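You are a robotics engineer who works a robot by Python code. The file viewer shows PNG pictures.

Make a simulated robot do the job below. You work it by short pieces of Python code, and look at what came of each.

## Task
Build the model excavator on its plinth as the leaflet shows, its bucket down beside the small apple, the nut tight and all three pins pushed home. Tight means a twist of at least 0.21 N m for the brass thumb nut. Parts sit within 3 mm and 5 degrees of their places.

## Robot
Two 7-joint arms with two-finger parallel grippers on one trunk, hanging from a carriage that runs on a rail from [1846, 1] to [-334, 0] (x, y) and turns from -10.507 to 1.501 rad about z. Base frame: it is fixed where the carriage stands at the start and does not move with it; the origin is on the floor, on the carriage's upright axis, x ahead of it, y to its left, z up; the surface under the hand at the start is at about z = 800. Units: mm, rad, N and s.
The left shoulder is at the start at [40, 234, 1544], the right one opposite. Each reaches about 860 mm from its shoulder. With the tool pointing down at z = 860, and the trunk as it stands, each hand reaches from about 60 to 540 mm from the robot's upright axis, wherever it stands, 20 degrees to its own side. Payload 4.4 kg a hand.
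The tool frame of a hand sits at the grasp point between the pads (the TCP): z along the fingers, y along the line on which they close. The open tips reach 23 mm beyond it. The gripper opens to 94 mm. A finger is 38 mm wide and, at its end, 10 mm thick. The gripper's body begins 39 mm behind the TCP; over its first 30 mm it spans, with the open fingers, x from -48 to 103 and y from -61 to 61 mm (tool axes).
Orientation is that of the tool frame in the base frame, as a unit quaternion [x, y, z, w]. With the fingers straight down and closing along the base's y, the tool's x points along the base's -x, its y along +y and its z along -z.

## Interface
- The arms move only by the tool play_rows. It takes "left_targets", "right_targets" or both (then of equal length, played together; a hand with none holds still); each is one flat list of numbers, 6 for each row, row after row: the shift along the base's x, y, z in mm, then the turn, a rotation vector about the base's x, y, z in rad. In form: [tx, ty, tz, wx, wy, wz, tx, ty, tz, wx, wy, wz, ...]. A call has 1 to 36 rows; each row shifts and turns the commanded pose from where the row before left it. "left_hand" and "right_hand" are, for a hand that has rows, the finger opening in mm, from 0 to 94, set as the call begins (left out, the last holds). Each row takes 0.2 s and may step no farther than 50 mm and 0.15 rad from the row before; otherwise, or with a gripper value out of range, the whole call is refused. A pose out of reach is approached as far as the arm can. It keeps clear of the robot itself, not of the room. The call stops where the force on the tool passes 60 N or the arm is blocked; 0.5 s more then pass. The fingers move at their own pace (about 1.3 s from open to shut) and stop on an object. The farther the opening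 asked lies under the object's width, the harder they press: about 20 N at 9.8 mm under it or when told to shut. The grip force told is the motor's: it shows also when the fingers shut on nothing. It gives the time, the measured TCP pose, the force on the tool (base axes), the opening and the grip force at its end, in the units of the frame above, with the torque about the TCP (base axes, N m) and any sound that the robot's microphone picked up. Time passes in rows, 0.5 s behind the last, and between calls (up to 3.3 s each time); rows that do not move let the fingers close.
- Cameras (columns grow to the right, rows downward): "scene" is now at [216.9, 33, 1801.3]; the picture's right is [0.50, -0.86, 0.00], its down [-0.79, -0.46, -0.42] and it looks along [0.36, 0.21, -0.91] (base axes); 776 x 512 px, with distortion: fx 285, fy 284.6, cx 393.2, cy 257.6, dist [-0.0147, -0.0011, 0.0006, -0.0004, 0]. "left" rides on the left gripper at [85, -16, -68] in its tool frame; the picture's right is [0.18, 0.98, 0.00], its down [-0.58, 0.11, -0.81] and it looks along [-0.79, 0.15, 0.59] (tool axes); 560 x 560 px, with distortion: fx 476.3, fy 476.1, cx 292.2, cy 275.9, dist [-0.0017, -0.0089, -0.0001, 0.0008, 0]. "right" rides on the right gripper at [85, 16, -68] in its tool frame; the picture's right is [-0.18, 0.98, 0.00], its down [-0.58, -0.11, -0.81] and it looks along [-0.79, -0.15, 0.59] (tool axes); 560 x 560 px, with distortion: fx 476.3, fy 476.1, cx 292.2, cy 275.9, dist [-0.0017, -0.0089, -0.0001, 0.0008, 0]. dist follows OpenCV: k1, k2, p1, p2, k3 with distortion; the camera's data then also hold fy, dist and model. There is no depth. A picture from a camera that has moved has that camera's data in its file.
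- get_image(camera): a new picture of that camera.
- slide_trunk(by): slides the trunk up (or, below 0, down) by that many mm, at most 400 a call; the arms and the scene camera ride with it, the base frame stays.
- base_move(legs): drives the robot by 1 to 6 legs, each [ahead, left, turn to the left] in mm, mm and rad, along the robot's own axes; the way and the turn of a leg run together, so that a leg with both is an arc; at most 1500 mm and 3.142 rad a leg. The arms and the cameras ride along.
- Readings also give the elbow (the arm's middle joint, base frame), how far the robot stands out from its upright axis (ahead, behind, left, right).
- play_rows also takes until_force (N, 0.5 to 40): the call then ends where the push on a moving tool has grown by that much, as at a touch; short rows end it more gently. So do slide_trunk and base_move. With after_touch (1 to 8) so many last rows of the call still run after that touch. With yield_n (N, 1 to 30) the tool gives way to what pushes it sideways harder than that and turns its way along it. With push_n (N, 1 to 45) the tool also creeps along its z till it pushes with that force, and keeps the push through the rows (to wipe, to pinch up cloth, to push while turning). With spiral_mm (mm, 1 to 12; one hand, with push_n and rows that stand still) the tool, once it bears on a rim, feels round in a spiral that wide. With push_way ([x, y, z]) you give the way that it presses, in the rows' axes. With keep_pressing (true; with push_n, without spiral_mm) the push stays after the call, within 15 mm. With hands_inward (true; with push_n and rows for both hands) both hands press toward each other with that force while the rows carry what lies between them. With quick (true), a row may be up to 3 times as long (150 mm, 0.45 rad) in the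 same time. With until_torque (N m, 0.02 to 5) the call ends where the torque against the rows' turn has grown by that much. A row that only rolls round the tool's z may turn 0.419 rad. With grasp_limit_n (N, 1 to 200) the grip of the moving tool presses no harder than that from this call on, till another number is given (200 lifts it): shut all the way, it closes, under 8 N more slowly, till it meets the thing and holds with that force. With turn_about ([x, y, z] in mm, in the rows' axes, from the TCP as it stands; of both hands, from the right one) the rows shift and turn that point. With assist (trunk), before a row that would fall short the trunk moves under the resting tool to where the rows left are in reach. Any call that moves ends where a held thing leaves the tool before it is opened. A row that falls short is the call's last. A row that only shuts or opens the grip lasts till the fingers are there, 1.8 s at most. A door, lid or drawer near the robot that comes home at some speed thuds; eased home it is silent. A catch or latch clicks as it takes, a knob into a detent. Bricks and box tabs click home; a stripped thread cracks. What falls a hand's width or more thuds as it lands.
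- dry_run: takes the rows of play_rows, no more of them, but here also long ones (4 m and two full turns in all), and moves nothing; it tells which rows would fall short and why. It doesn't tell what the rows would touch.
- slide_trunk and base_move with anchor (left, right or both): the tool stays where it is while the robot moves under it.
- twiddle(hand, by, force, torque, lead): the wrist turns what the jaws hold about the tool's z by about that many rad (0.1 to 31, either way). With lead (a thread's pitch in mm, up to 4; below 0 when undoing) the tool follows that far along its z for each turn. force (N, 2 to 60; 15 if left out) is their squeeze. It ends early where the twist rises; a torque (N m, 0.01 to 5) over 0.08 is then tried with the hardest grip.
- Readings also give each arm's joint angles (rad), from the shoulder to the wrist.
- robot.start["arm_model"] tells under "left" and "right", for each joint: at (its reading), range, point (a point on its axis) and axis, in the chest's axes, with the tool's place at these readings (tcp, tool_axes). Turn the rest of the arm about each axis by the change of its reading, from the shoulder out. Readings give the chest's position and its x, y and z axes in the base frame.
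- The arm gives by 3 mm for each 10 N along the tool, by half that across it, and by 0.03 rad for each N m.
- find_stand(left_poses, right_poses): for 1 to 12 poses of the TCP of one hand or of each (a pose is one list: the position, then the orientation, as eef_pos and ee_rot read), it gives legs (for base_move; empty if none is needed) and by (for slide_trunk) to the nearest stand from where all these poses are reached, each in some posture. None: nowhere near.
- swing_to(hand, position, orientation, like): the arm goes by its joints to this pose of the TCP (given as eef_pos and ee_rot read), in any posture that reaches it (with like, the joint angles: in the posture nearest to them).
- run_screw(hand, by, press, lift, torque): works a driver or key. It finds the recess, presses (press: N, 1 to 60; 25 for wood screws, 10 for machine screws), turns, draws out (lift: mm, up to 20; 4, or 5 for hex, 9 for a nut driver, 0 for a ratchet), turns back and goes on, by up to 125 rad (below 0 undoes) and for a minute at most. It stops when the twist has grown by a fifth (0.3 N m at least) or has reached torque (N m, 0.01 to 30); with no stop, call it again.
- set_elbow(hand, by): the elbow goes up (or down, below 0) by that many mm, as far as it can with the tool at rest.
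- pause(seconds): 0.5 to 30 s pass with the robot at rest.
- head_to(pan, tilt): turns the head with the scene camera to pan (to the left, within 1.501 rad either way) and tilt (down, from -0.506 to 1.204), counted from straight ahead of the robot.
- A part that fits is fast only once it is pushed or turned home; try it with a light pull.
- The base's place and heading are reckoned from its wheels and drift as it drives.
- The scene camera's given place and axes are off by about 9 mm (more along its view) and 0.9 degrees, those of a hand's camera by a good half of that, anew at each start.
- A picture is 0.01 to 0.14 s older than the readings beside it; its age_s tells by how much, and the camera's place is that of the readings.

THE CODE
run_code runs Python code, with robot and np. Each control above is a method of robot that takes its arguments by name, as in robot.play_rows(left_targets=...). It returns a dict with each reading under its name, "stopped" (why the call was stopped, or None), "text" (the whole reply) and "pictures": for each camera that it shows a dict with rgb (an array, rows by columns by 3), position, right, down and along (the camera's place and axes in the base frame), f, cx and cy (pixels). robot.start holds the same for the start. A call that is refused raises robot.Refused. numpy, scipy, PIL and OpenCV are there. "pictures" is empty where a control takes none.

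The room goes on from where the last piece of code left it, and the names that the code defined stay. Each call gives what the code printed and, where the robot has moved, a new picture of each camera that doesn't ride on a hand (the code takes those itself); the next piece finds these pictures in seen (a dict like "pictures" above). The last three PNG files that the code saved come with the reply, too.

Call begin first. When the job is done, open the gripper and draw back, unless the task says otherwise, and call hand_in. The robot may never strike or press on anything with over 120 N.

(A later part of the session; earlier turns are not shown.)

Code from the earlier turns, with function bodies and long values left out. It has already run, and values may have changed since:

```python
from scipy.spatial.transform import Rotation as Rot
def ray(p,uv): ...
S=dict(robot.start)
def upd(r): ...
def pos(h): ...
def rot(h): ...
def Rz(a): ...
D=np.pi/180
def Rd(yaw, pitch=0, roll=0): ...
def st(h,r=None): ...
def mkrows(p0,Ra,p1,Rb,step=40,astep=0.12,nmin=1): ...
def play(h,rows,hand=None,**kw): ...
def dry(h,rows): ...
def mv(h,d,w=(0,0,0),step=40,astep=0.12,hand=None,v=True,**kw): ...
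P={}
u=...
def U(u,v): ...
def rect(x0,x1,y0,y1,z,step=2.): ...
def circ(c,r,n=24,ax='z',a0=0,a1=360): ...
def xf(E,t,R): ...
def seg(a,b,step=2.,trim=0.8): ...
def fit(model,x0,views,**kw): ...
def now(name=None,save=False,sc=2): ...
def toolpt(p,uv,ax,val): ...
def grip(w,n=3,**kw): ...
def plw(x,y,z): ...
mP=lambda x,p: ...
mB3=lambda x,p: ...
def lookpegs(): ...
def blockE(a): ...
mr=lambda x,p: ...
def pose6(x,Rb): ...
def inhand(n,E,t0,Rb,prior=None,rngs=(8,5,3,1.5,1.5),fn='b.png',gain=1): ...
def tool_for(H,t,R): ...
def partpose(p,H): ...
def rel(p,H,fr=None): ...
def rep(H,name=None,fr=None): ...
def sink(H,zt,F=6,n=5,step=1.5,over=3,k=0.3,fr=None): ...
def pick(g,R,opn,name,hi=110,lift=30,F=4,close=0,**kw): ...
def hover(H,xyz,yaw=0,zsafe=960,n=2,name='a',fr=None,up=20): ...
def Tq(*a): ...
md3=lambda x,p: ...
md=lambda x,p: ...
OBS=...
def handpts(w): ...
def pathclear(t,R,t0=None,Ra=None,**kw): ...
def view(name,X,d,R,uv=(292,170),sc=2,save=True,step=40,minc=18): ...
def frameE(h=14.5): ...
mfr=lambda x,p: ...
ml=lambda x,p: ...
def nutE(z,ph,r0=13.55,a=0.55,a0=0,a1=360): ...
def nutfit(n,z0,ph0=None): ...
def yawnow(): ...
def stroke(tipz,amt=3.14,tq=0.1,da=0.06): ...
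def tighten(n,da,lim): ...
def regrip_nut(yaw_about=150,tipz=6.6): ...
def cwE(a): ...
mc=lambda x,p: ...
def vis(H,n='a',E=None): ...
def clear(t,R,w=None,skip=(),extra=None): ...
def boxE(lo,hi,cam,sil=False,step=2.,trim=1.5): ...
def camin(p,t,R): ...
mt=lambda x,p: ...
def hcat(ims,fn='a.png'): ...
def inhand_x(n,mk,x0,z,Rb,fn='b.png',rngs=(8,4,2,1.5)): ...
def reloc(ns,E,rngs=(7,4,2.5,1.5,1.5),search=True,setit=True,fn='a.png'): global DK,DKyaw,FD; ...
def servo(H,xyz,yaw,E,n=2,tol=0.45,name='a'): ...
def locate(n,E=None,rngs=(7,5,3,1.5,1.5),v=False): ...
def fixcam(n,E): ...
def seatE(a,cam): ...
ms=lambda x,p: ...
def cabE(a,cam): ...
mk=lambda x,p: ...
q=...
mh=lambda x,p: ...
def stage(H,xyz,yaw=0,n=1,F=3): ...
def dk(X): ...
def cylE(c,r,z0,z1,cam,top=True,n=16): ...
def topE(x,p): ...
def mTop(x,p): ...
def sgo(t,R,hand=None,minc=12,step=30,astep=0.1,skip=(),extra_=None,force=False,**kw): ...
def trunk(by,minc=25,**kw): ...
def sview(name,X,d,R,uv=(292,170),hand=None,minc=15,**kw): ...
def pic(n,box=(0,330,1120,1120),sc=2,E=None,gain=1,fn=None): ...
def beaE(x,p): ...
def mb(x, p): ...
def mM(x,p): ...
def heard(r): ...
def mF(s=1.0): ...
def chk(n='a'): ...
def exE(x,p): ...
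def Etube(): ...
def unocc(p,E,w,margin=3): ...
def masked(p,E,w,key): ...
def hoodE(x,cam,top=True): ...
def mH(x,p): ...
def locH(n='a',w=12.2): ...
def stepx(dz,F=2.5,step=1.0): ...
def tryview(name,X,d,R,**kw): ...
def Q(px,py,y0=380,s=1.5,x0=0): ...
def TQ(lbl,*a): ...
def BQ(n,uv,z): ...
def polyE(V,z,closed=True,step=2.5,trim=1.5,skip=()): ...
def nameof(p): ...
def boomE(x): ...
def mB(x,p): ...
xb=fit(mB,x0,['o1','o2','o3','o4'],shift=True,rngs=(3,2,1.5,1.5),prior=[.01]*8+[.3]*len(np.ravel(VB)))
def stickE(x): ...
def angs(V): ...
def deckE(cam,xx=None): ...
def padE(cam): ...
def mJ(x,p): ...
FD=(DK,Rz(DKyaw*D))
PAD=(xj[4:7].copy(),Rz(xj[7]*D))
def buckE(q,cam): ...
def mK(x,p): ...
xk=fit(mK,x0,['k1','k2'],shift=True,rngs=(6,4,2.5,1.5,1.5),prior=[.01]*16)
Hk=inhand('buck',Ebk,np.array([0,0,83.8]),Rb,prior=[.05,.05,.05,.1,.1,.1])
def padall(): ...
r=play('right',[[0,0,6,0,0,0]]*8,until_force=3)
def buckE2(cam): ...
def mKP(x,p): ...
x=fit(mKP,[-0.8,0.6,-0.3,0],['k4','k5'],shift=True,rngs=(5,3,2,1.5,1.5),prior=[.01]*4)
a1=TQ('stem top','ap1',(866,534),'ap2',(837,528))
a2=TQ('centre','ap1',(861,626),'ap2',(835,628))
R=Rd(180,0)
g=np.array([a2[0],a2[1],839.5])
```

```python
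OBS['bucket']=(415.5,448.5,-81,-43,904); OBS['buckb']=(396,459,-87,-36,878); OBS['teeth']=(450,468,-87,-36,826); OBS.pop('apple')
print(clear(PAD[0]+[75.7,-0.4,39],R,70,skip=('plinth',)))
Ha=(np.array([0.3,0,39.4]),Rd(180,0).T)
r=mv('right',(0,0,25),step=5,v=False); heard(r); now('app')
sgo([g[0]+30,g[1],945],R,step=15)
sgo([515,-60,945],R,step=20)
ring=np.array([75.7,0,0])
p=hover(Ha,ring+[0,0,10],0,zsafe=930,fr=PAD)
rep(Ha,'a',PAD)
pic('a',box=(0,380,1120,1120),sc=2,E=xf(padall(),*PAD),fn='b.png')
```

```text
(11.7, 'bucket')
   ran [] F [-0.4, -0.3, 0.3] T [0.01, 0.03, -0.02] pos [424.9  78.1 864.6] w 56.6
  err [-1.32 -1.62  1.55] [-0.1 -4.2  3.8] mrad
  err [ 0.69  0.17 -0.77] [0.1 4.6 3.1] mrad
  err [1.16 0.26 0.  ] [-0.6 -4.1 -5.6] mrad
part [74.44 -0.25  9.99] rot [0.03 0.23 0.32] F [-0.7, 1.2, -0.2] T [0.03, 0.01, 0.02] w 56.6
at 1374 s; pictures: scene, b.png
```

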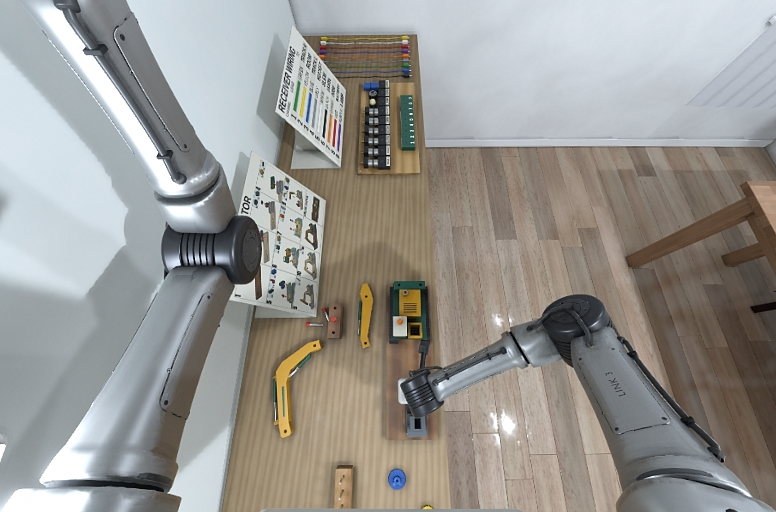

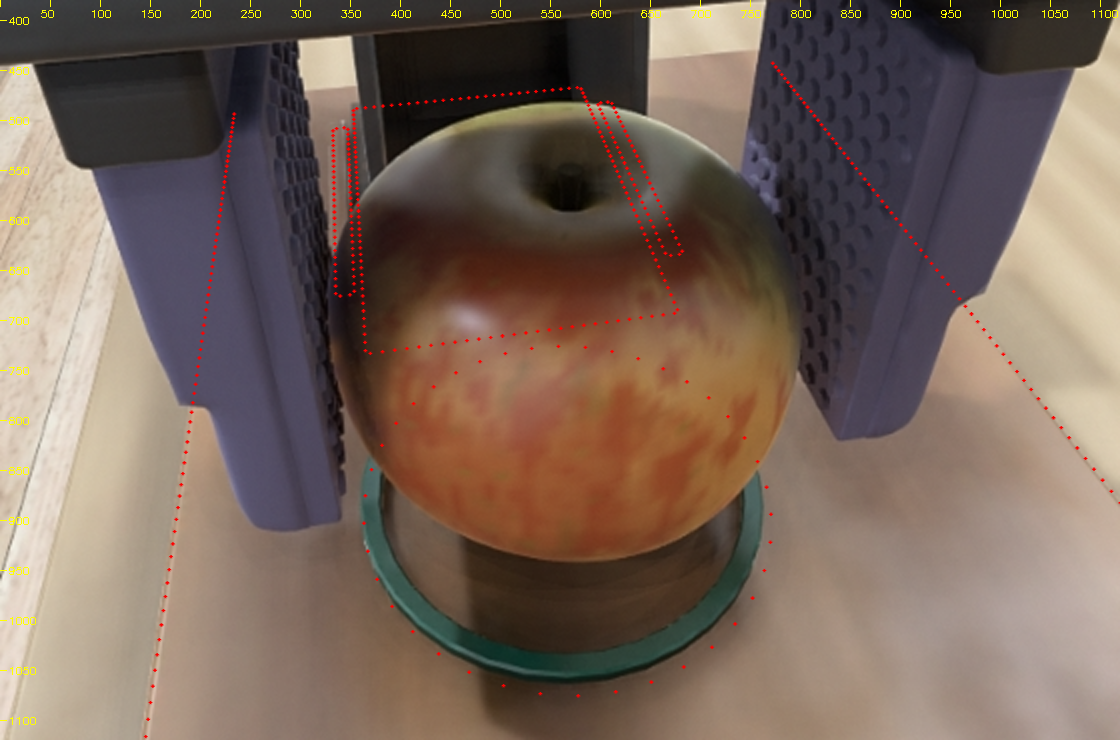

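```python
def ringE(c,ro,ri,h,cam,a0=None):
    a=np.degrees(np.arctan2(cam[1]-c[1],cam[0]-c[0]))
    far=circ((c[0],c[1],h),ro,20,a0=a+105,a1=a+255); far2=circ((c[0],c[1],0),ri,12,a0=a+135,a1=a+225)
    near=circ((c[0],c[1],h),ri,20,a0=a-80,a1=a+80); near2=circ((c[0],c[1],0),ro,14,a0=a-60,a1=a+60)
    return np.vstack([near,near2] if a0 else [far,far2,near,near2])
def mR(x,p):
    n=nameof(p); E=[ringE(x[:2],x[2],x[3],x[4],camin(P[n],*PAD))]
    if n in('g1','g2'): E.append(rect(-40.8,40.8,-27.75,27.75,0.3))
    if n=='g4': E.append(seg((40.8,-27.75,.3),(40.8,27.75,.3)))
    return xf(np.vstack(E),*PAD)
xr=fit(mR,[75.3,0,28.7,25.8,2.3],['g1','g2','g4'],shift=True,rngs=(2.5,1.5,1.5))
def mR2(x,p): return xf(np.vstack([ringE(xr[:2],xr[2],xr[3],xr[4],camin(p,*PAD),True),seg((15,79.25,0),(55,79.25,0)),seg((50,-55.7,0),(100,-55.7,0))]),PAD[0]+x,PAD[1])
d=fit(mR2,[0,0,0],['a'],rngs=(6,4,2,1.5),prior=[.05,.05,1]); pic('a',box=(0,380,1120,1120),sc=2,E=mR2(d,P['a']),fn='b.png')
print('stem in tool',toolpt('app_g',(570,550),2,-7.3))
print(rel(P['a'],Ha,(PAD[0]+d,PAD[1]))[0])
```

```text
fit [75.043 -0.019 28.881 25.907  1.651] n 497 inl 0.90 med 0.14 ('shifts', [[-0.34, 0.01, -0.56], [-0.12, -0.03, -0.15], [0.45, 0.11, 0.24]])
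fit [1.18  0.104 0.222] n 51 inl 0.73 med 0.18 
stem in tool [-1.908 -0.538 -7.3  ]
[73.261 -0.356  9.768]
at 1374 s; pictures: b.png
```

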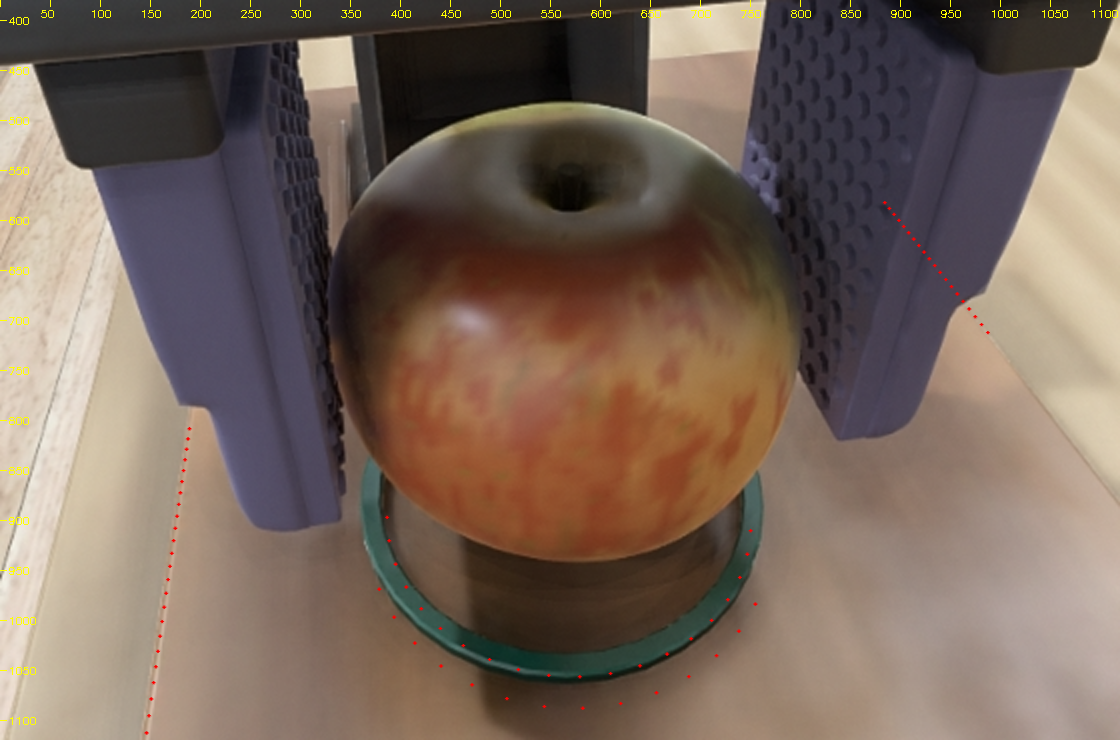

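```python
d=fit(mR2,[-2,0,0],['a'],rngs=(2.5,2,1.5),prior=[.05,.05,1])
Ha=(np.array([-1.3,0,39.4]),Ha[1]); a=rel(P['a'],Ha,(PAD[0]+d,PAD[1]))[0]; print(a)
e=xr[:2]-a[:2]; play('right',[[e[0],e[1],0,0,0,0]])
r=play('right',[[0,0,-1.2,0,0,0]]*11,until_force=2.5); heard(r)
r=play('right',[[0]*6]*6,hand=74,grasp_limit_n=200); heard(r)
r=play('right',[[0,0,6,0,0,0]]*14,until_force=3); heard(r)
OBS['apple']=(478,538,-93,-33,872)
sgo([515,-90,975],Rd(135,0),hand=94)
tryview('ap3',[500,-63,840],230,Rd(90,0))
sgo([490,-80,990],Rd(40,0))
tryview('ap4',[505,-63,840],240,Rd(20,-20))
```

```text
fit [-2.126 -0.097 -0.429] n 60 inl 0.88 med 0.15 
[74.966 -0.148 10.426]
   stop [] F [0.5, -0.4, 0.7] T [0.01, -0.02, 0.0] pos [508.3 -63.  859. ] w 56.6
   ran [] F [0.4, -1.2, -0.1] T [0.01, -0.01, 0.04] pos [508.3 -63.  859. ] w 73.6
   ran [] F [-0.3, 0.5, -0.3] T [-0.01, -0.01, -0.03] pos [508.3 -62.8 943.9] w 73.6
ap3 [ 487.7 -128.2  945.8] (34.2, 'bucket')
ap4 [473.9 -60.3 971.7] (52.3, 'bucket')
at 1391 s; pictures: scene, ap3.png, ap4.png
```

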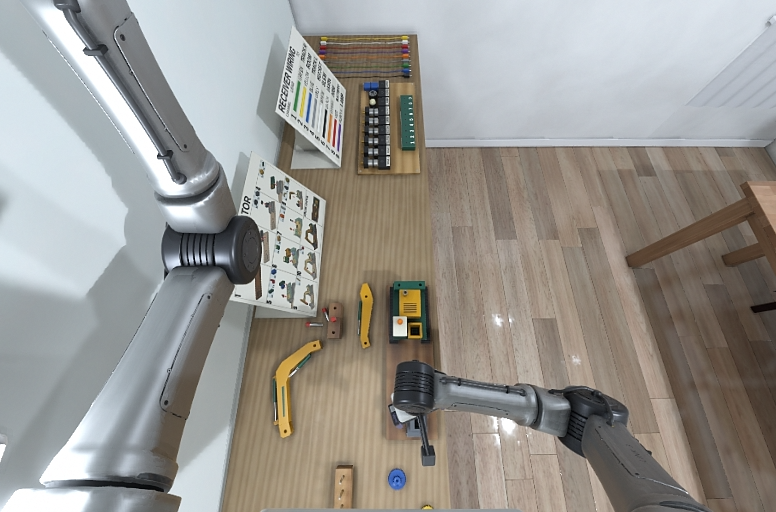

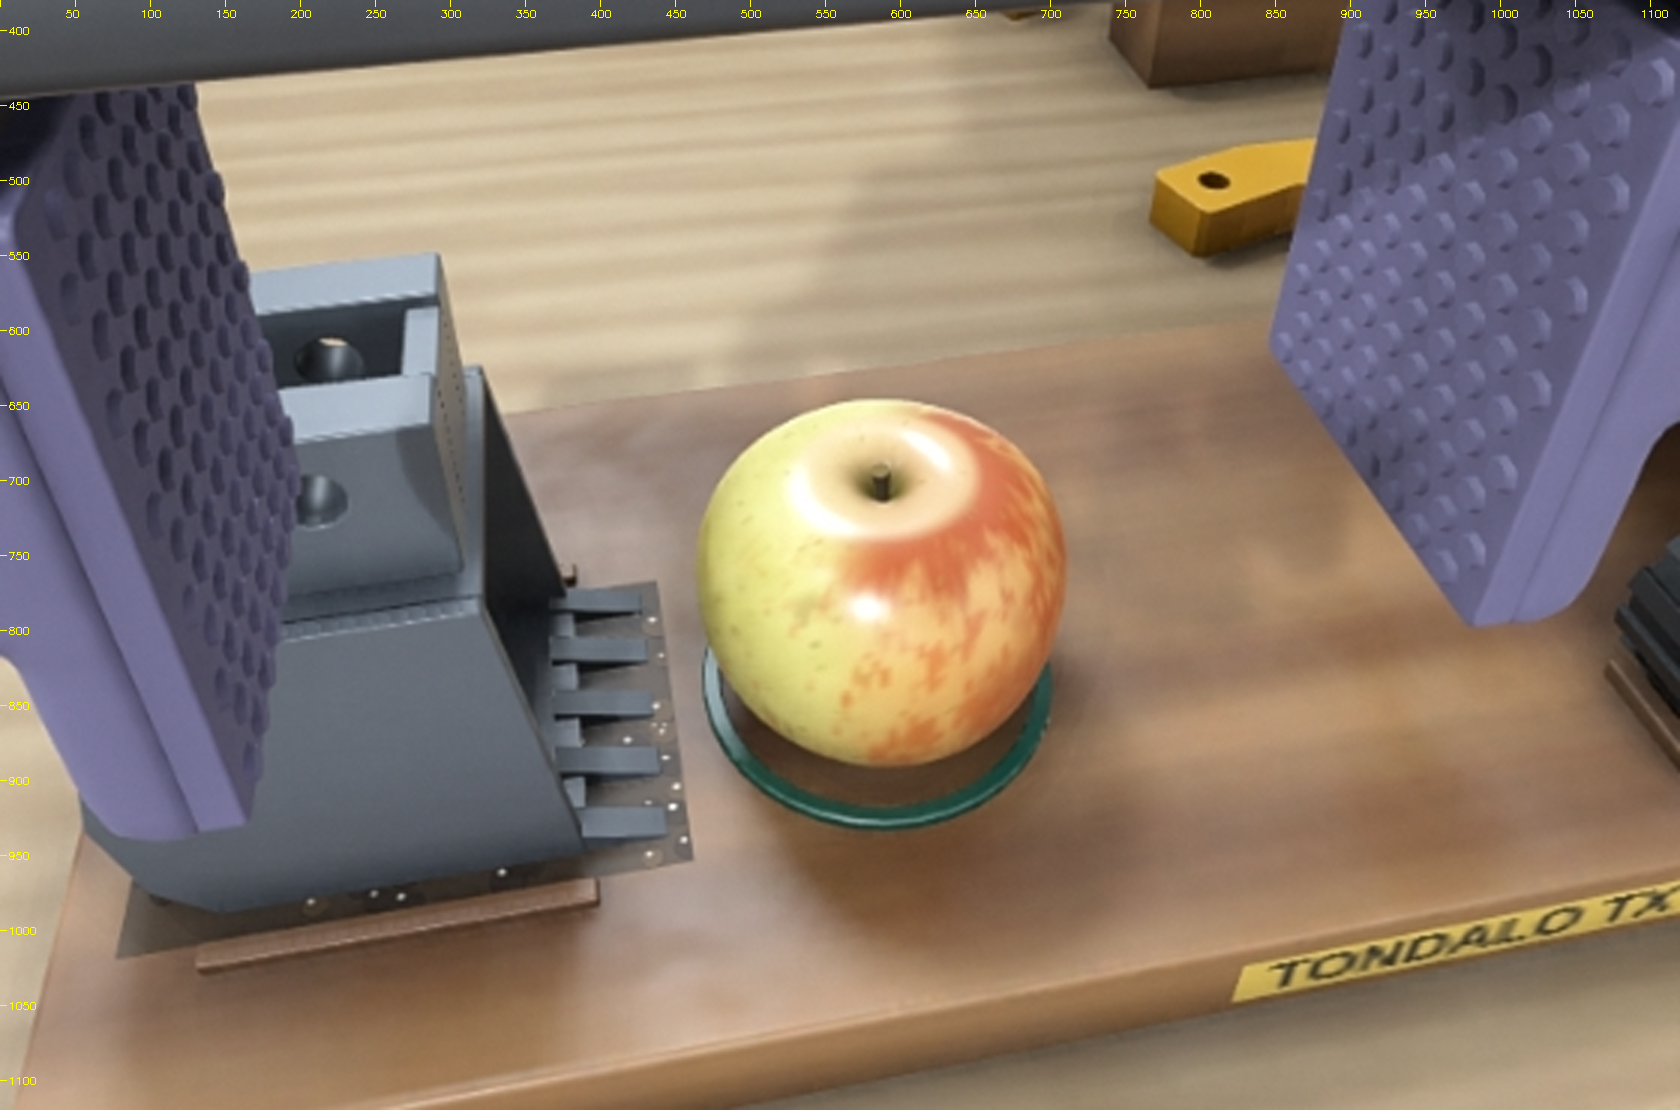

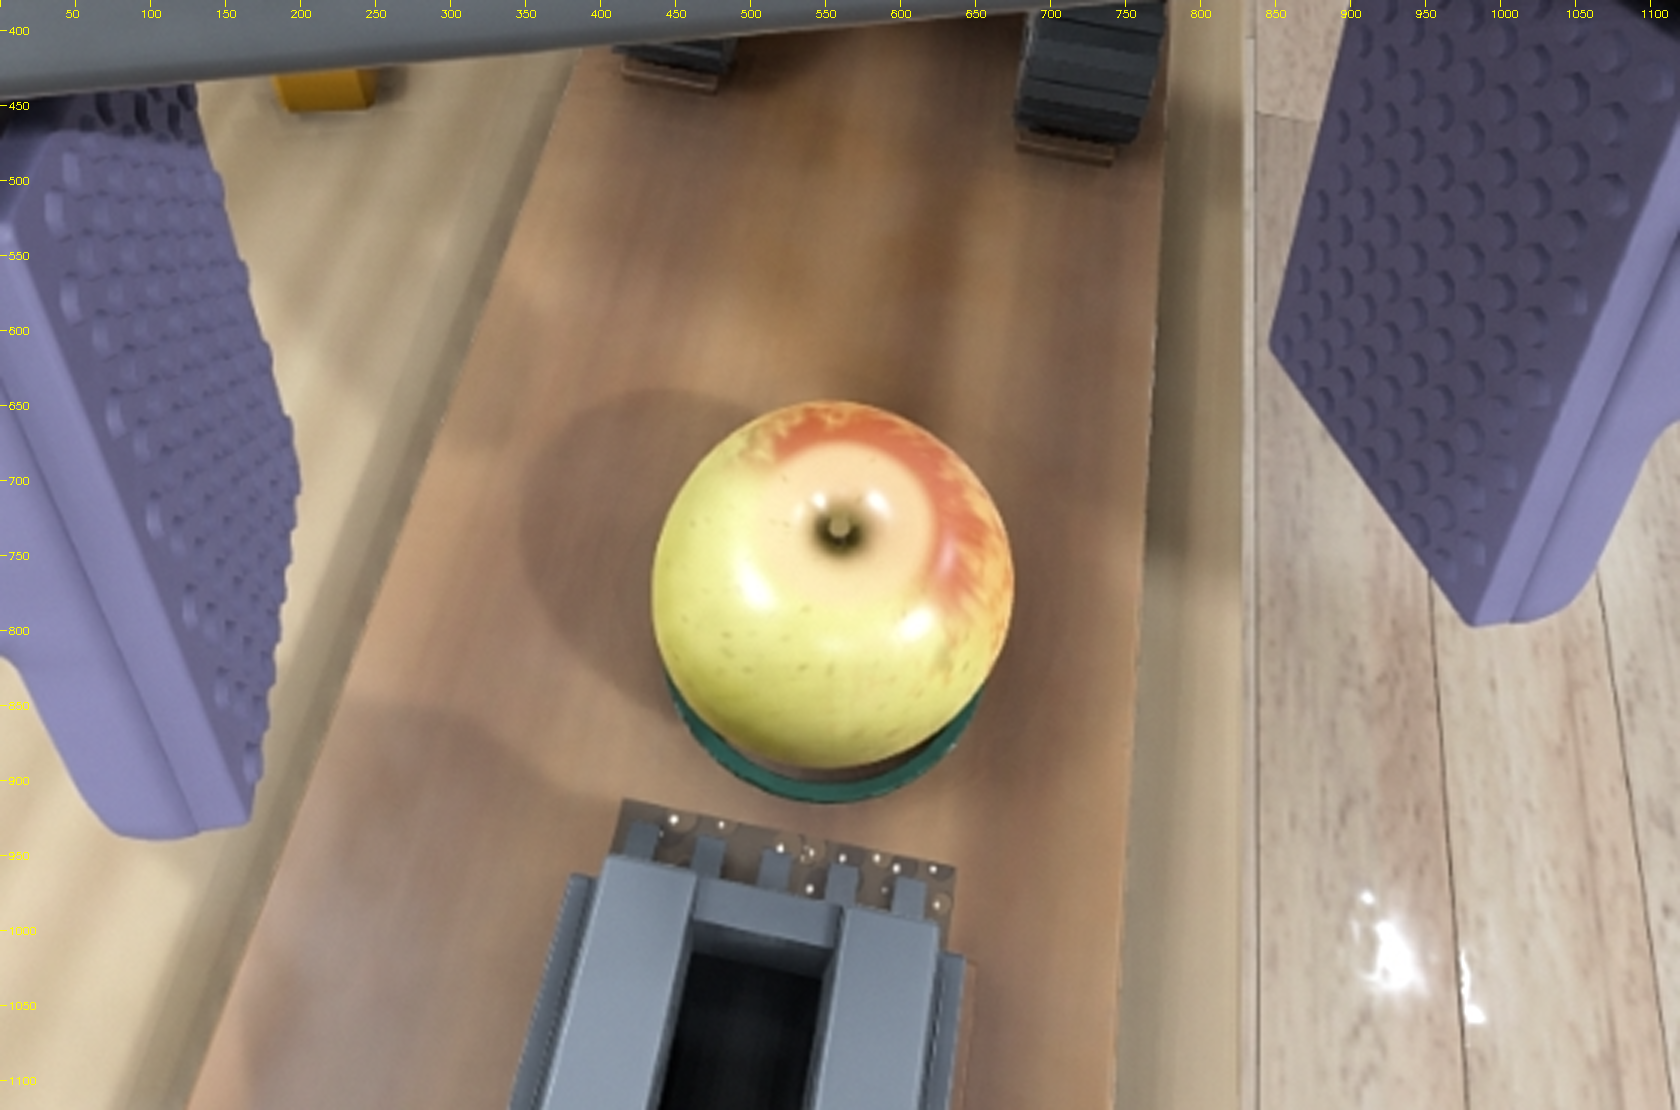

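```python
print('apple stem',PAD[1].T@(TQ('stem','ap3',(880,467),'ap4',(839,525))-PAD[0]))
ab=20.0*D
RBt=np.array([[np.cos(ab),0,-np.sin(ab)],[np.sin(ab),0,np.cos(ab)],[0,-1,0]]); TBt=np.r_[xb[1:3],xb[0]-13.1]
VBf=(np.c_[xb[8:].reshape(-1,2),np.full(14,TBt[2])]-TBt)@RBt; VBf=VBf[:,[0,2]]; FH=((np.r_[xb[3:5],TBt[2]]-TBt)@RBt)[[0,2]]
print(VBf.round(1),FH)
def xzE(V,y,closed=True,step=2.5,trim=1.5,skip=()):
    n=len(V); return np.vstack([seg((V[i][0],y,V[i][1]),(V[(i+1)%n][0],y,V[(i+1)%n][1]),step,trim) for i in range(n if closed else n-1) if i not in skip])
BoomE=np.vstack([xzE(VBf,-13.1),circ((0,-13.1,0),4.08,16,ax='y'),circ((FH[0],-13.1,FH[1]),4.08,16,ax='y')])
BoomPts=np.vstack([xzE(VBf,s*13.1,step=8,trim=0)[:,:3] for s in(-1,1)])
TQ('barrel end top','o1',(1098,553),'o2',(827,625)) 
TQ('barrel axis a','o1',(1092,570),'o2',(838,636)); TQ('barrel axis b','o1',(1292,650),'o2',(1003,475))
sgo([540,60,1040],Rd(0,0)); sgo([560,140,1050],Rd(-30,-10))
trunk(-120)
g1=np.array([591,267,832.5]); R1=Rd(-50.4,-25)
print(dry('right',mkrows(pos('right'),rot('right'),g1+[0,0,60],R1,45,0.14)+mkrows(g1+[0,0,60],R1,g1,R1,45)), clear(g1,R1,70,skip=('boom','table')), clear(g1,R1,70,skip=[k for k in OBS if k!='table']))
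```

```text
stem [507.157 -62.36  867.461] [0.4, 0.4]
apple stem [74.696  0.963 46.387]
[[  10.7  -15.5]
 [  14.    16. ]
 [ -10.6   99.6]
 [ -30.5  121.7]
 [-163.9  144.2]
 [-192.1  144.4]
 [-196.7  139.4]
 [-196.9  122.5]
 [-192.1  117.4]
 [-166.5  117.5]
 [ -66.5  100.2]
 [ -40.5   81.9]
 [ -12.9   16.2]
 [ -12.8  -15. ]] [-184.159  130.354]
barrel end top [567.31  270.432 822.236] [0.7, 0.9]
barrel axis a [566.172 269.035 819.224] [0.1, 0.1]
barrel axis b [594.051 237.976 822.692] [1.5, 1.6]
right t 1396.2 pos [559.4 138.4 929. ] yaw -30.1 z [-0.146  0.085 -0.986] F [0.4, 0.3, -0.7] T [0.01, -0.02, 0.0] w 93.8 gf 0.0 stop None
    j [0.581, -0.033, -1.428, 1.796, 0.747, -1.773, 2.142] elb [567.2, -195.5, 1017.6] out [637.0, 94.0, 305.0, 294.0] base [324.0, 5.1, -0.019] chest z 1327.4
every row is in reach (19.7, 'pins') (3.0, 'table')
at 1396 s; pictures: scene
```

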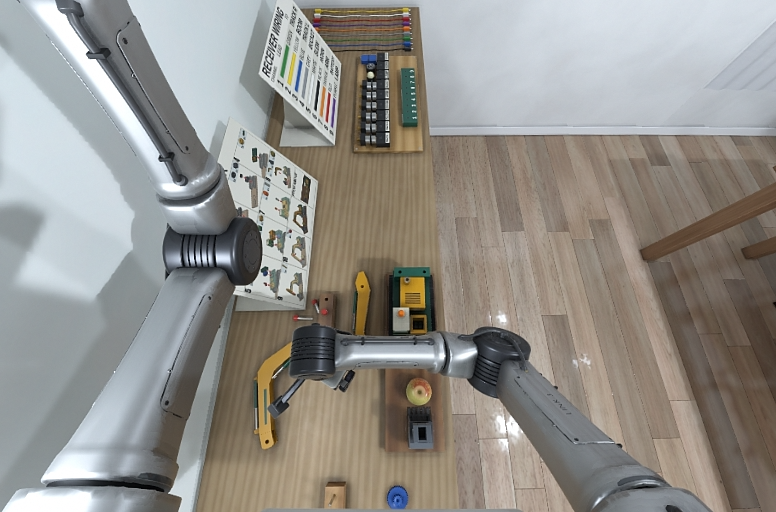

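```python
r=upd(robot.set_elbow(hand='right',by=50)); st('right')
g1=np.array([592.5,264,832.5])
sgo(g1+[0,0,70],R1,hand=66); st('right')
p=pick(g1,R1,66,'bm1',hi=50,lift=0)
pic('bm1_pre',box=(0,380,1120,1120),sc=2,E=xf(BoomE,TBt,RBt)); pic('bm1_g',box=(0,380,1120,1120),sc=2,E=xf(BoomE,TBt,RBt))
```

```text
right t 1397.4 pos [558.5 139.4 929.6] yaw -30.1 z [-0.146  0.085 -0.986] F [-0.2, 0.0, 0.4] T [0.0, -0.03, -0.04] w 93.8 gf 0.0 stop None
    j [0.805, -0.026, -1.625, 1.803, 0.941, -1.593, 2.314] elb [628.5, -197.8, 1065.9] out [636.0, 94.0, 305.0, 293.0] base [324.0, 5.1, -0.019] chest z 1324.8
right t 1398.8 pos [594.5 264.1 902.1] yaw -50.4 z [-0.266  0.33  -0.906] F [0.5, 0.4, 0.0] T [-0.03, -0.04, 0.0] w 65.8 gf 0.2 stop None
    j [0.689, -0.255, -1.471, 1.314, 0.972, -1.318, 2.327] elb [589.6, -113.9, 1050.5] out [637.0, 94.0, 338.0, 304.0] base [324.0, 5.1, -0.019] chest z 1326.5
  err [ 0.06  0.89 -1.11] [ 3.3 -6.4  0. ] mrad
  err [ 0.33 -0.2  -0.86] [-6.9  3.5  0.7] mrad
  err [ 0.72 -0.02 -1.62] [-5.8  2.  -1. ] mrad
  err [ 0.66  0.95 -0.72] [4.1 3.5 8. ] mrad
right t 1409.9 pos [592.2 263.1 833.1] yaw -50.7 z [-0.266  0.324 -0.908] F [-0.5, -0.1, 0.4] T [-0.01, 0.03, -0.02] w 41.8 gf 20.3 stop None
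    j [0.641, -0.284, -1.543, 1.11, 0.981, -1.164, 2.224] elb [572.3, -104.4, 1045.8] out [637.0, 94.0, 339.0, 305.0] base [324.0, 5.1, -0.019] chest z 1326.6
   >> right joints allow a turn about the tool's z of: [0.0, -5.236]
at grip [-0.61  -0.958  0.721]
at 1410 s; pictures: scene, bm1_pre.png, bm1_g.png
```

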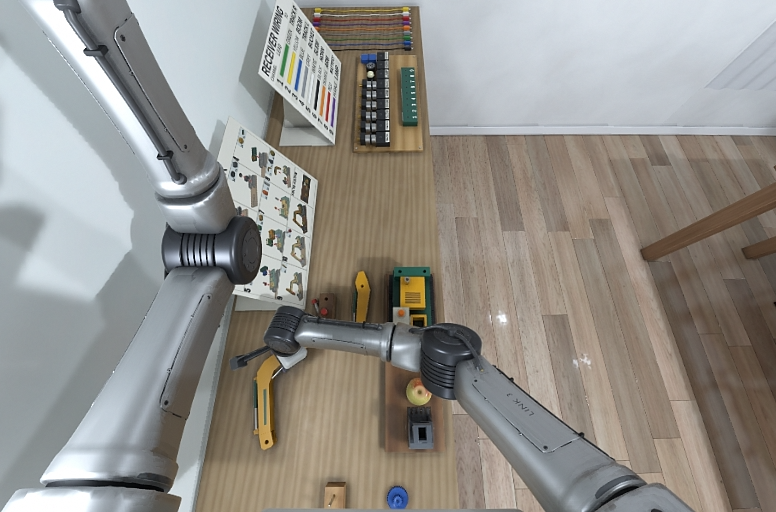

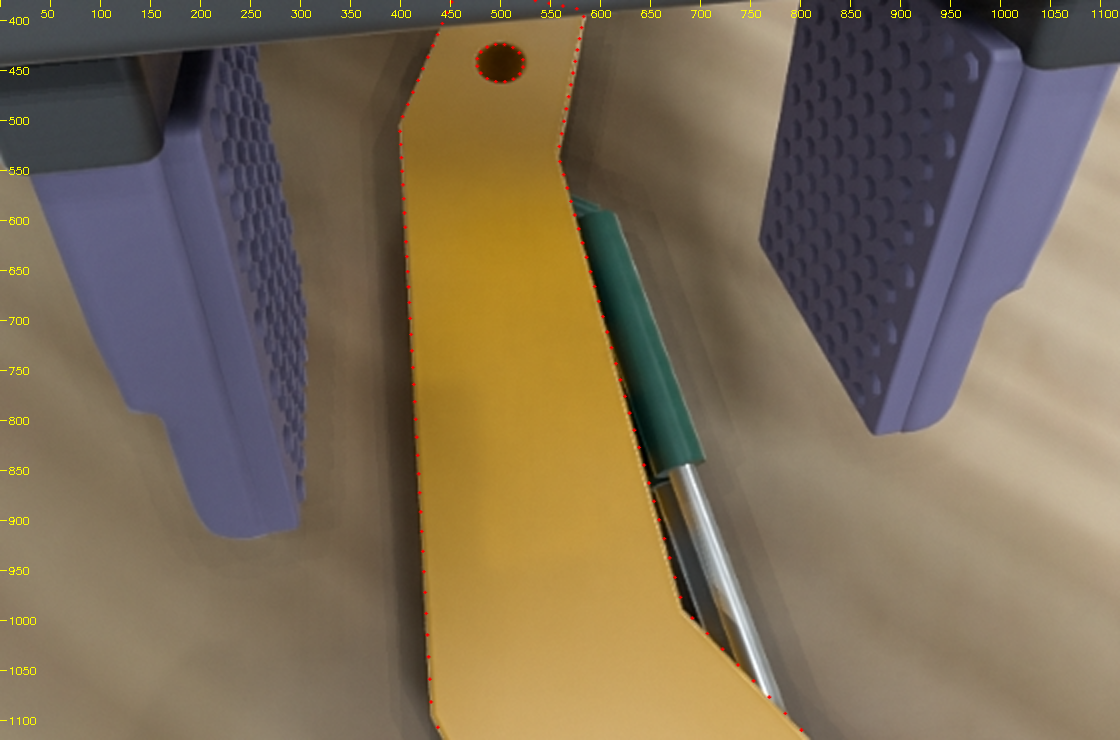

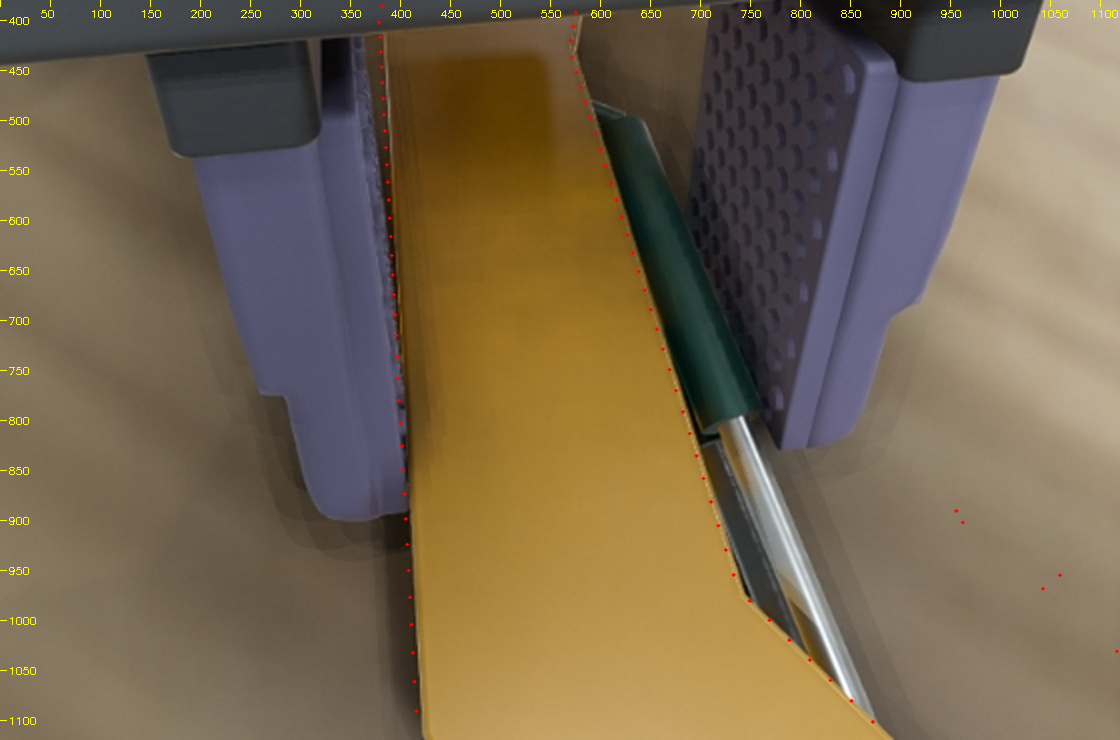

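```python
r=mv('right',(0,0,12),step=3,v=False); heard(r); mF()
pg=P['bm1_g']; t0=pg['tR'].T@(TBt-pg['tp']); Rb=pg['tR'].T@RBt
def inh(n,E,t0,Rb,w,prior=(.05,.05,.05,.1,.1,.1),rngs=(8,5,3,1.5,1.5),about=None,v=True):
    """in-hand pose; rotation is about the TCP"""
    p=P[n]; E0=xf(E,t0,Rb); keep=unocc(p,xf(E0,p['tp'],p['tR']),w); E0=E0[keep]
    m=lambda x,p: xf(xf(E0,x[:3],Rot.from_rotvec(x[3:]*D).as_matrix()),p['tp'],p['tR'])
    x=fit(m,np.zeros(6),[n],rngs=rngs,prior=list(prior),v=v); Rr=Rot.from_rotvec(x[3:]*D).as_matrix()
    return (x[:3]+Rr@t0,Rr@Rb),m(x,p)
p=now('bm1')
Hb,E=inh('bm1',BoomE,t0,Rb,41.8,prior=(.3,.1,.5,.3,.3,.1))
pic('bm1',box=(0,380,1120,1120),sc=2,E=E)
```

```text
ran [] F [0.7, -0.8, -1.3] T [0.0, -0.03, 0.0] pos [593.  262.6 844. ] w 41.8
mean F [0.0, 0.6, -1.3] [0.0, -0.05, 0.05]
fit [ 0.405 -0.698 -0.046 -0.216  0.274  0.296] n 52 inl 0.94 med 0.17
at 1413 s; pictures: scene, bm1.png
```

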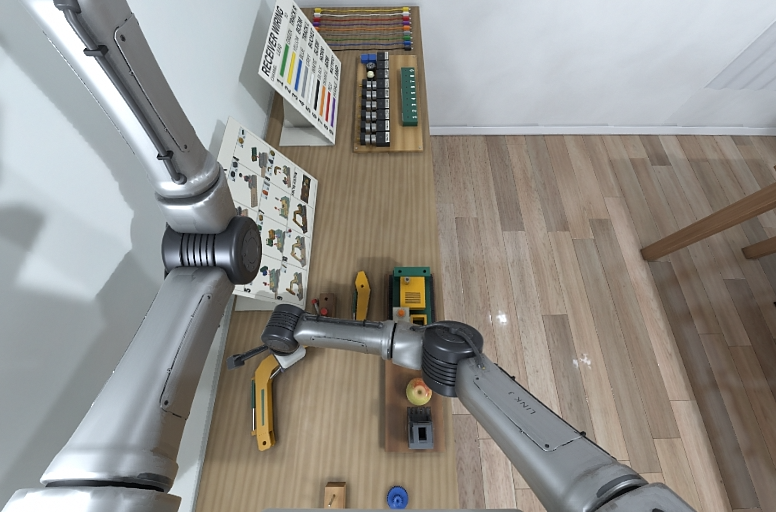

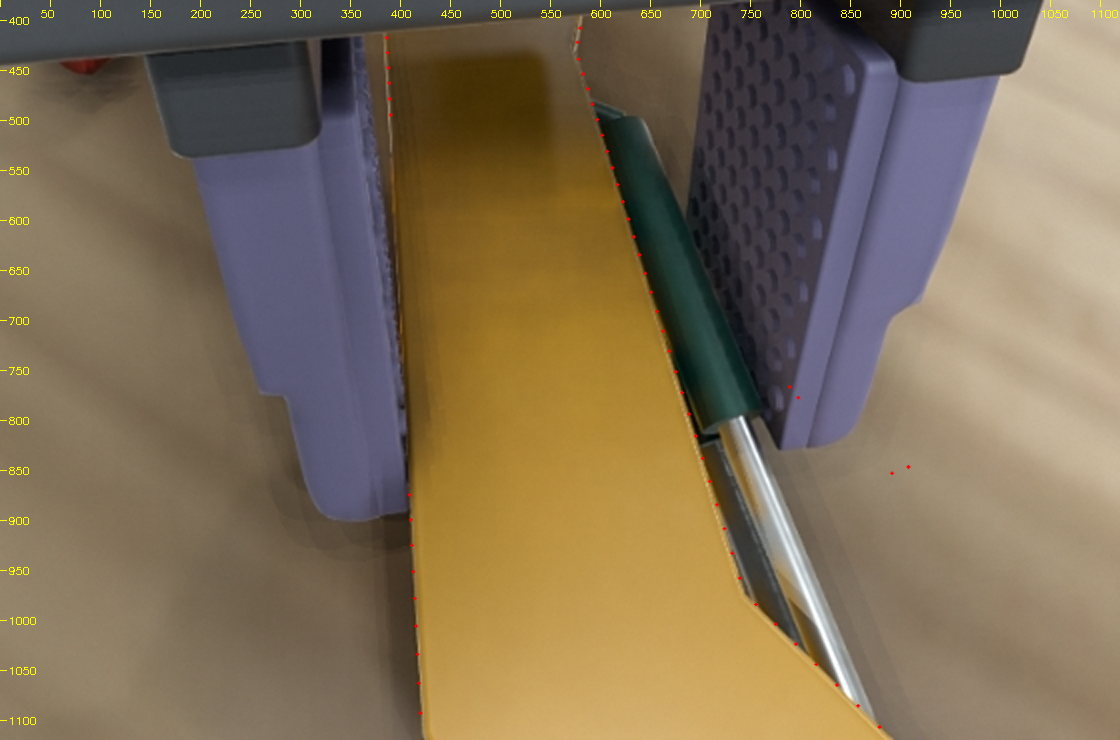

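```python
OBS.pop('boom'); OBS['pins']=(672,742,192,272,818)
def held(H,Pts): return Pts@H[1].T+H[0]
R2=Rz(40*D)@R1
xb_=held(Hb,BoomPts)
print(pathclear([545,175,846],R2,extra=xb_,skip=('table',)))
sgo([572,240,846],Rz(8*D)@R1,step=8,astep=0.04,extra_=xb_,skip=('table',),minc=8,until_force=5)
sgo([545,175,846],R2,step=8,astep=0.06,extra_=xb_,skip=('table',),minc=8,until_force=5)
r=play('right',[[0,0,-1.5,0,0,0]]*12,until_force=4); heard(r)
p=now('bm1d'); Tb2=p['tp']+p['tR']@Hb[0]; Rb2=p['tR']@Hb[1]; print(Tb2,Rb2)
r=play('right',[[0]*6]*6,hand=62); heard(r)
r=play('right',[[0,0,8,0,0,0]]*8,until_force=4); heard(r); st('right')
```

```text
(11.4, 'pinblock')
   stop [] F [0.5, 0.6, -0.2] T [-0.1, 0.03, 0.01] pos [545.5 176.  832.4] w 41.8
[594.8   166.146 813.453] [[ 0.496 -0.006 -0.869]
 [ 0.869  0.002  0.496]
 [-0.001 -1.     0.006]]
   ran [] F [-1.5, 0.0, 0.1] T [-0.01, 0.01, 0.02] pos [545.5 176.  832.4] w 61.9
   ran [] F [0.0, 0.9, 0.3] T [-0.02, -0.02, -0.01] pos [546.3 174.7 895.3] w 61.9
right t 1426.3 pos [546.3 174.7 895.3] yaw -10.2 z [-0.411  0.074 -0.909] F [0.0, 0.9, 0.3] T [-0.02, -0.02, -0.01] w 61.9 gf 0.1 stop None
    j [0.766, -0.119, -1.62, 1.527, 1.19, -1.485, 1.806] elb [614.3, -161.2, 1062.7] out [637.0, 94.0, 305.0, 298.0] base [324.0, 5.1, -0.019] chest z 1326.4
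at 1426 s; pictures: scene
```

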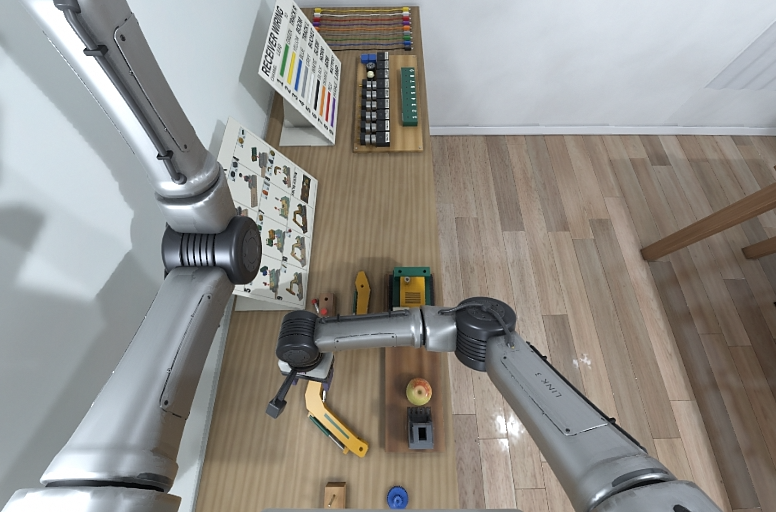

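```python
OBS['boom']=(380,615,45,215,827)
def Rflat(a): return np.array([[np.cos(a),0,-np.sin(a)],[np.sin(a),0,np.cos(a)],[0,-1,0]])
sgo([520,175,935],Rd(-10,0),hand=94)
sview('o5',[530,170,826],230,Rd(-5,0))
sview('o6',[500,150,826],300,Rd(70,0))
mm=lambda x,p: masked(p,xf(BoomE,x[:3],Rflat(x[3]*D)),94,'bE')
xb2=fit(mm,np.r_[Tb2[:2],813.8,60.3],['o5','o6'],shift=True,rngs=(8,5,3,1.5,1.5))
pic('o6',E=mm(xb2,P['o6']),sc=2)
Tb2=xb2[:3]; Rb2=Rflat(xb2[3]*D)
# grasp in the boom frame
u=np.array([VBf[1][0]-VBf[2][0],0,VBf[1][1]-VBf[2][1]]); u/=np.linalg.norm(u)   # along the back, toward the foot
nn=np.array([u[2],0,-u[0]]); nn=nn if nn[0]<0 else -nn                           # from the back into the boom
be=RBt.T@(np.array([566,268.7,813.8])-TBt); Ip=np.array([VBf[1][0],0,VBf[1][1]])
print('barrel end',be,(be-Ip)@u,(be-Ip)@nn)
cg=Ip+u*((be-Ip)@u+7)+nn*21.0; print('grasp',cg)
uw=Rb2@u; yawg=np.degrees(np.arctan2(uw[1],uw[0])); Rg=Rd(yawg,15)
g2=Tb2+Rb2@cg; g2[2]=814; g2=g2-Rg[:,2]*(831-814)/0.966*1.0; print(yawg,g2,clear(g2,Rg,62,skip=('boom','table')),clear(g2,Rg,62,skip=[k for k in OBS if k!='table']))
Hplan=(Rg.T@(Tb2-g2),Rg.T@Rb2)
FOOT=np.array([-55.1,-12,24.8])
tS,RS=tool_for(Hplan,FD[0]+FD[1]@FOOT,FD[1]); print(tS,RS.round(2),clear(tS,RS,60))
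q=lambda t,R: list(t)+list(Rot.from_matrix(R).as_quat())
print(robot.find_stand(right_poses=[q(tS,RS),q(tS+[0,0,60],RS),q(tS+[0,-80,0],RS)])['text'])
```

```text
o5 [467.4 188.2 931.7] (82.1, 'boom')
Traceback (most recent call last):
  File "code182", line 6, in <module>
    sview('o6',[500,150,826],300,Rd(70,0))
    ~~~~~^^^^^^^^^^^^^^^^^^^^^^^^^^^^^^^^^
  File "code125", line 20, in sview
    P.pop(name,None); t=lookpose('right',X,d,R,uv); sgo(t,R,hand=hand,minc=minc,**kw); p=now(name); print(name,p['tp'].round(1),clear(p['tp'],p['tR'])); return p
                                                    ~~~^^^^^^^^^^^^^^^^^^^^^^^^^^^^^^
  File "code125", line 9, in sgo
    if 'every row' not in txt: raise RuntimeError(txt)
                               ^^^^^^^^^^^^^^^^^^^^^^^
RuntimeError: right hand would fall short: row 10 (row 10: the arm would meet the robot's body; short by 9.0 mm and 0.087 rad; the last pose is in reach with the trunk moved by 50.0 mm; with assist the robot looks for a place from which the rows are in reach)
at 1429 s; pictures: scene
```

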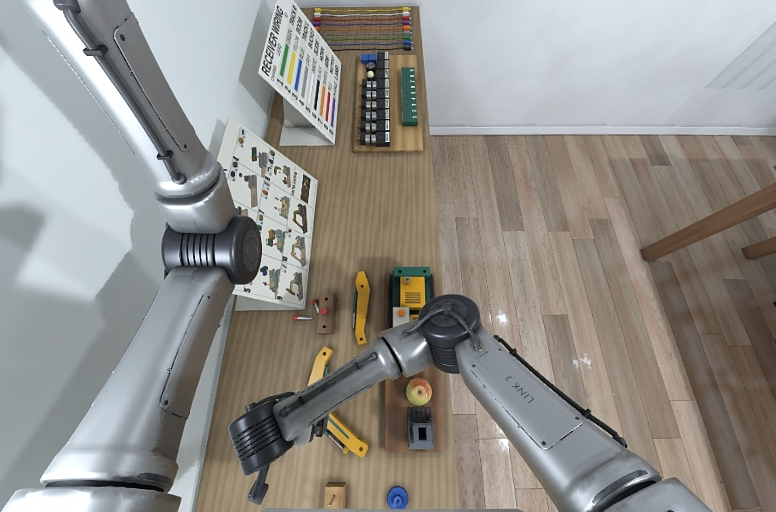

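```python
sview('o6',[520,165,826],250,Rd(70,-8))
mm=lambda x,p: masked(p,xf(BoomE,x[:3],Rflat(x[3]*D)),94,'bE')
xb2=fit(mm,np.r_[Tb2[:2],813.8,60.3],['o5','o6'],shift=True,rngs=(8,5,3,1.5,1.5))
pic('o6',E=mm(xb2,P['o6']),sc=2)
Tb2=xb2[:3]; Rb2=Rflat(xb2[3]*D)
u=np.array([VBf[1][0]-VBf[2][0],0,VBf[1][1]-VBf[2][1]]); u/=np.linalg.norm(u)
nn=np.array([u[2],0,-u[0]]); nn=nn if nn[0]<0 else -nn
be=RBt.T@(np.array([566,268.7,813.8])-TBt); Ip=np.array([VBf[1][0],0,VBf[1][1]])
print('barrel end',be,(be-Ip)@u,(be-Ip)@nn)
cg=Ip+u*((be-Ip)@u+7)+nn*21.0; print('grasp',cg)
uw=Rb2@u; yawg=np.degrees(np.arctan2(uw[1],uw[0])); Rg=Rd(yawg,15)
g2=Tb2+Rb2@cg; g2[2]=814; g2=g2-Rg[:,2]*(831-814)/0.966*1.0; print(yawg,g2,clear(g2,Rg,62,skip=('boom','table')),clear(g2,Rg,62,skip=[k for k in OBS if k!='table']))
Hplan=(Rg.T@(Tb2-g2),Rg.T@Rb2)
FOOT=np.array([-55.1,-12,24.8])
tS,RS=tool_for(Hplan,FD[0]+FD[1]@FOOT,FD[1]); print(tS,RS.round(2),clear(tS,RS,60))
q=lambda t,R: [float(a) for a in list(t)+list(Rot.from_matrix(R).as_quat())]
print(robot.find_stand(right_poses=[q(tS,RS),q(tS+[0,0,60],RS),q(tS+[0,-80,0],RS)])['text'])
print(dry('right',mkrows(pos('right'),rot('right'),g2+[0,0,60],Rg,45,0.14)+mkrows(g2+[0,0,60],Rg,g2,Rg,45)))
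```

```text
o6 [488.7 112.9 955.8] (103.7, 'boom')
fit [594.923 166.408 814.014  60.456] n 355 inl 0.94 med 0.18 ('shifts', [[0.71, -0.3, 0.19], [-0.71, 0.3, -0.19]])
barrel end [-39.161  -0.015  61.678] -58.83165664152253 38.13917739744411
grasp [-20.743   0.     59.801]
-13.144570816072214 [528.233 178.886 830.999] (78.3, 'stick') (3.3, 'table')
[631.164 -81.003 961.565] [[-0.27  0.96  0.08]
 [ 0.26 -0.01  0.97]
 [ 0.93  0.28 -0.25]] (22.5, 'cabm')
legs: []
by: 0.0
every row is in reach
at 1433 s; pictures: scene, o6.png
```

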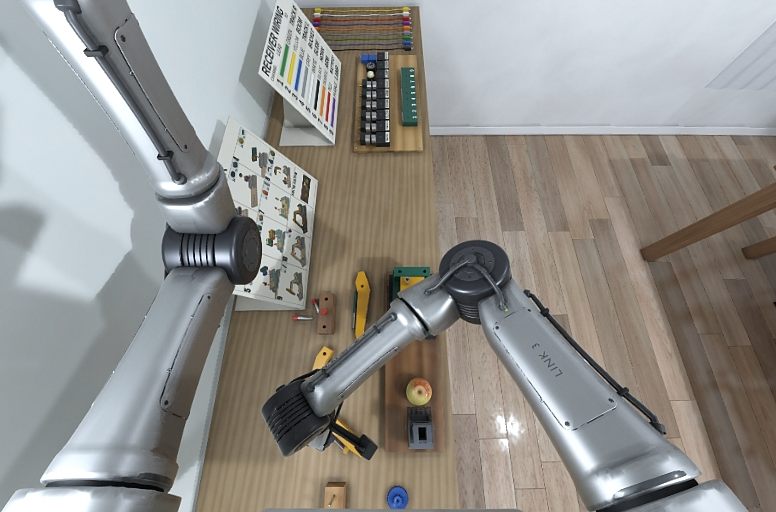

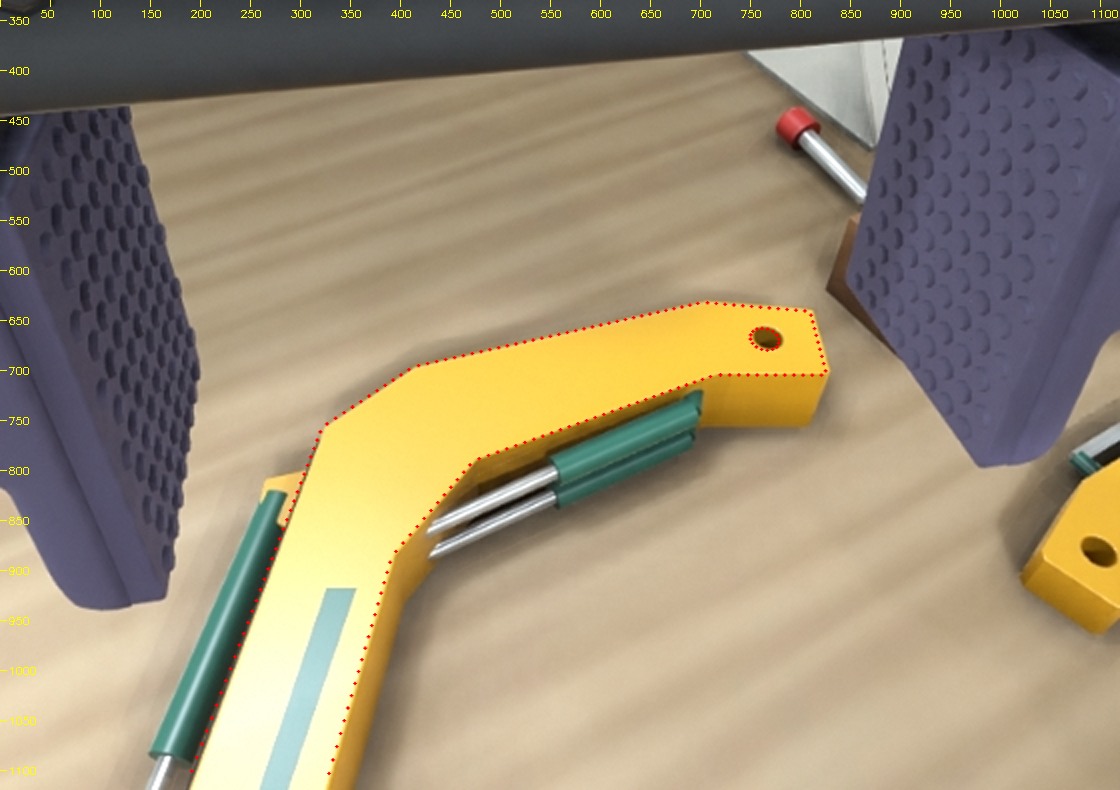

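```python
sgo(g2+[0,0,75],Rg,hand=62)
p=pick(g2,Rg,62,'bm2',hi=50,lift=20)
pg=P['bm2_g']; t0=pg['tR'].T@(Tb2-pg['tp']); Rb=pg['tR'].T@Rb2
Hb,E=inh('bm2',BoomE,t0,Rb,S['right_grip_width'],prior=(.1,.1,.3,.3,.3,.1))
pic('bm2',box=(200,380,1000,1120),sc=3,E=E); print(Hb[0])
```

```text
err [ 0.3  -0.53 -0.97] [-2.9 -2.2 -1.6] mrad
  err [-0.89 -0.76 -0.04] [4.2 8.1 5.1] mrad
  err [-1.09 -0.38 -0.26] [-4.  -7.2  1.1] mrad
  err [ 1.04  0.01 -0.78] [-4.4  4.  -0.2] mrad
right t 1447.1 pos [527.7 179.1 832.1] yaw -13.1 z [ 0.254 -0.061 -0.965] F [0.2, -1.0, 0.2] T [-0.04, 0.09, -0.02] w 42.4 gf 20.9 stop None
    j [0.761, -0.271, -1.997, 1.496, 0.592, -1.574, 2.236] elb [597.0, -108.1, 1062.2] out [637.0, 94.0, 305.0, 305.0] base [324.0, 5.1, -0.019] chest z 1325.5
   >> right joints allow a turn about the tool's z of: [1.047, -5.411]
at grip [-0.477 -0.817  0.373]
F [0.2, 0.3, -1.0] [0.01, -0.06, 0.0] w 42.4
fit [ 0.51  -0.635  0.178  0.03   0.044  0.44 ] n 108 inl 0.89 med 0.15 
[-60.645   2.972  34.757]
at 1449 s; pictures: scene, bm2.png
```

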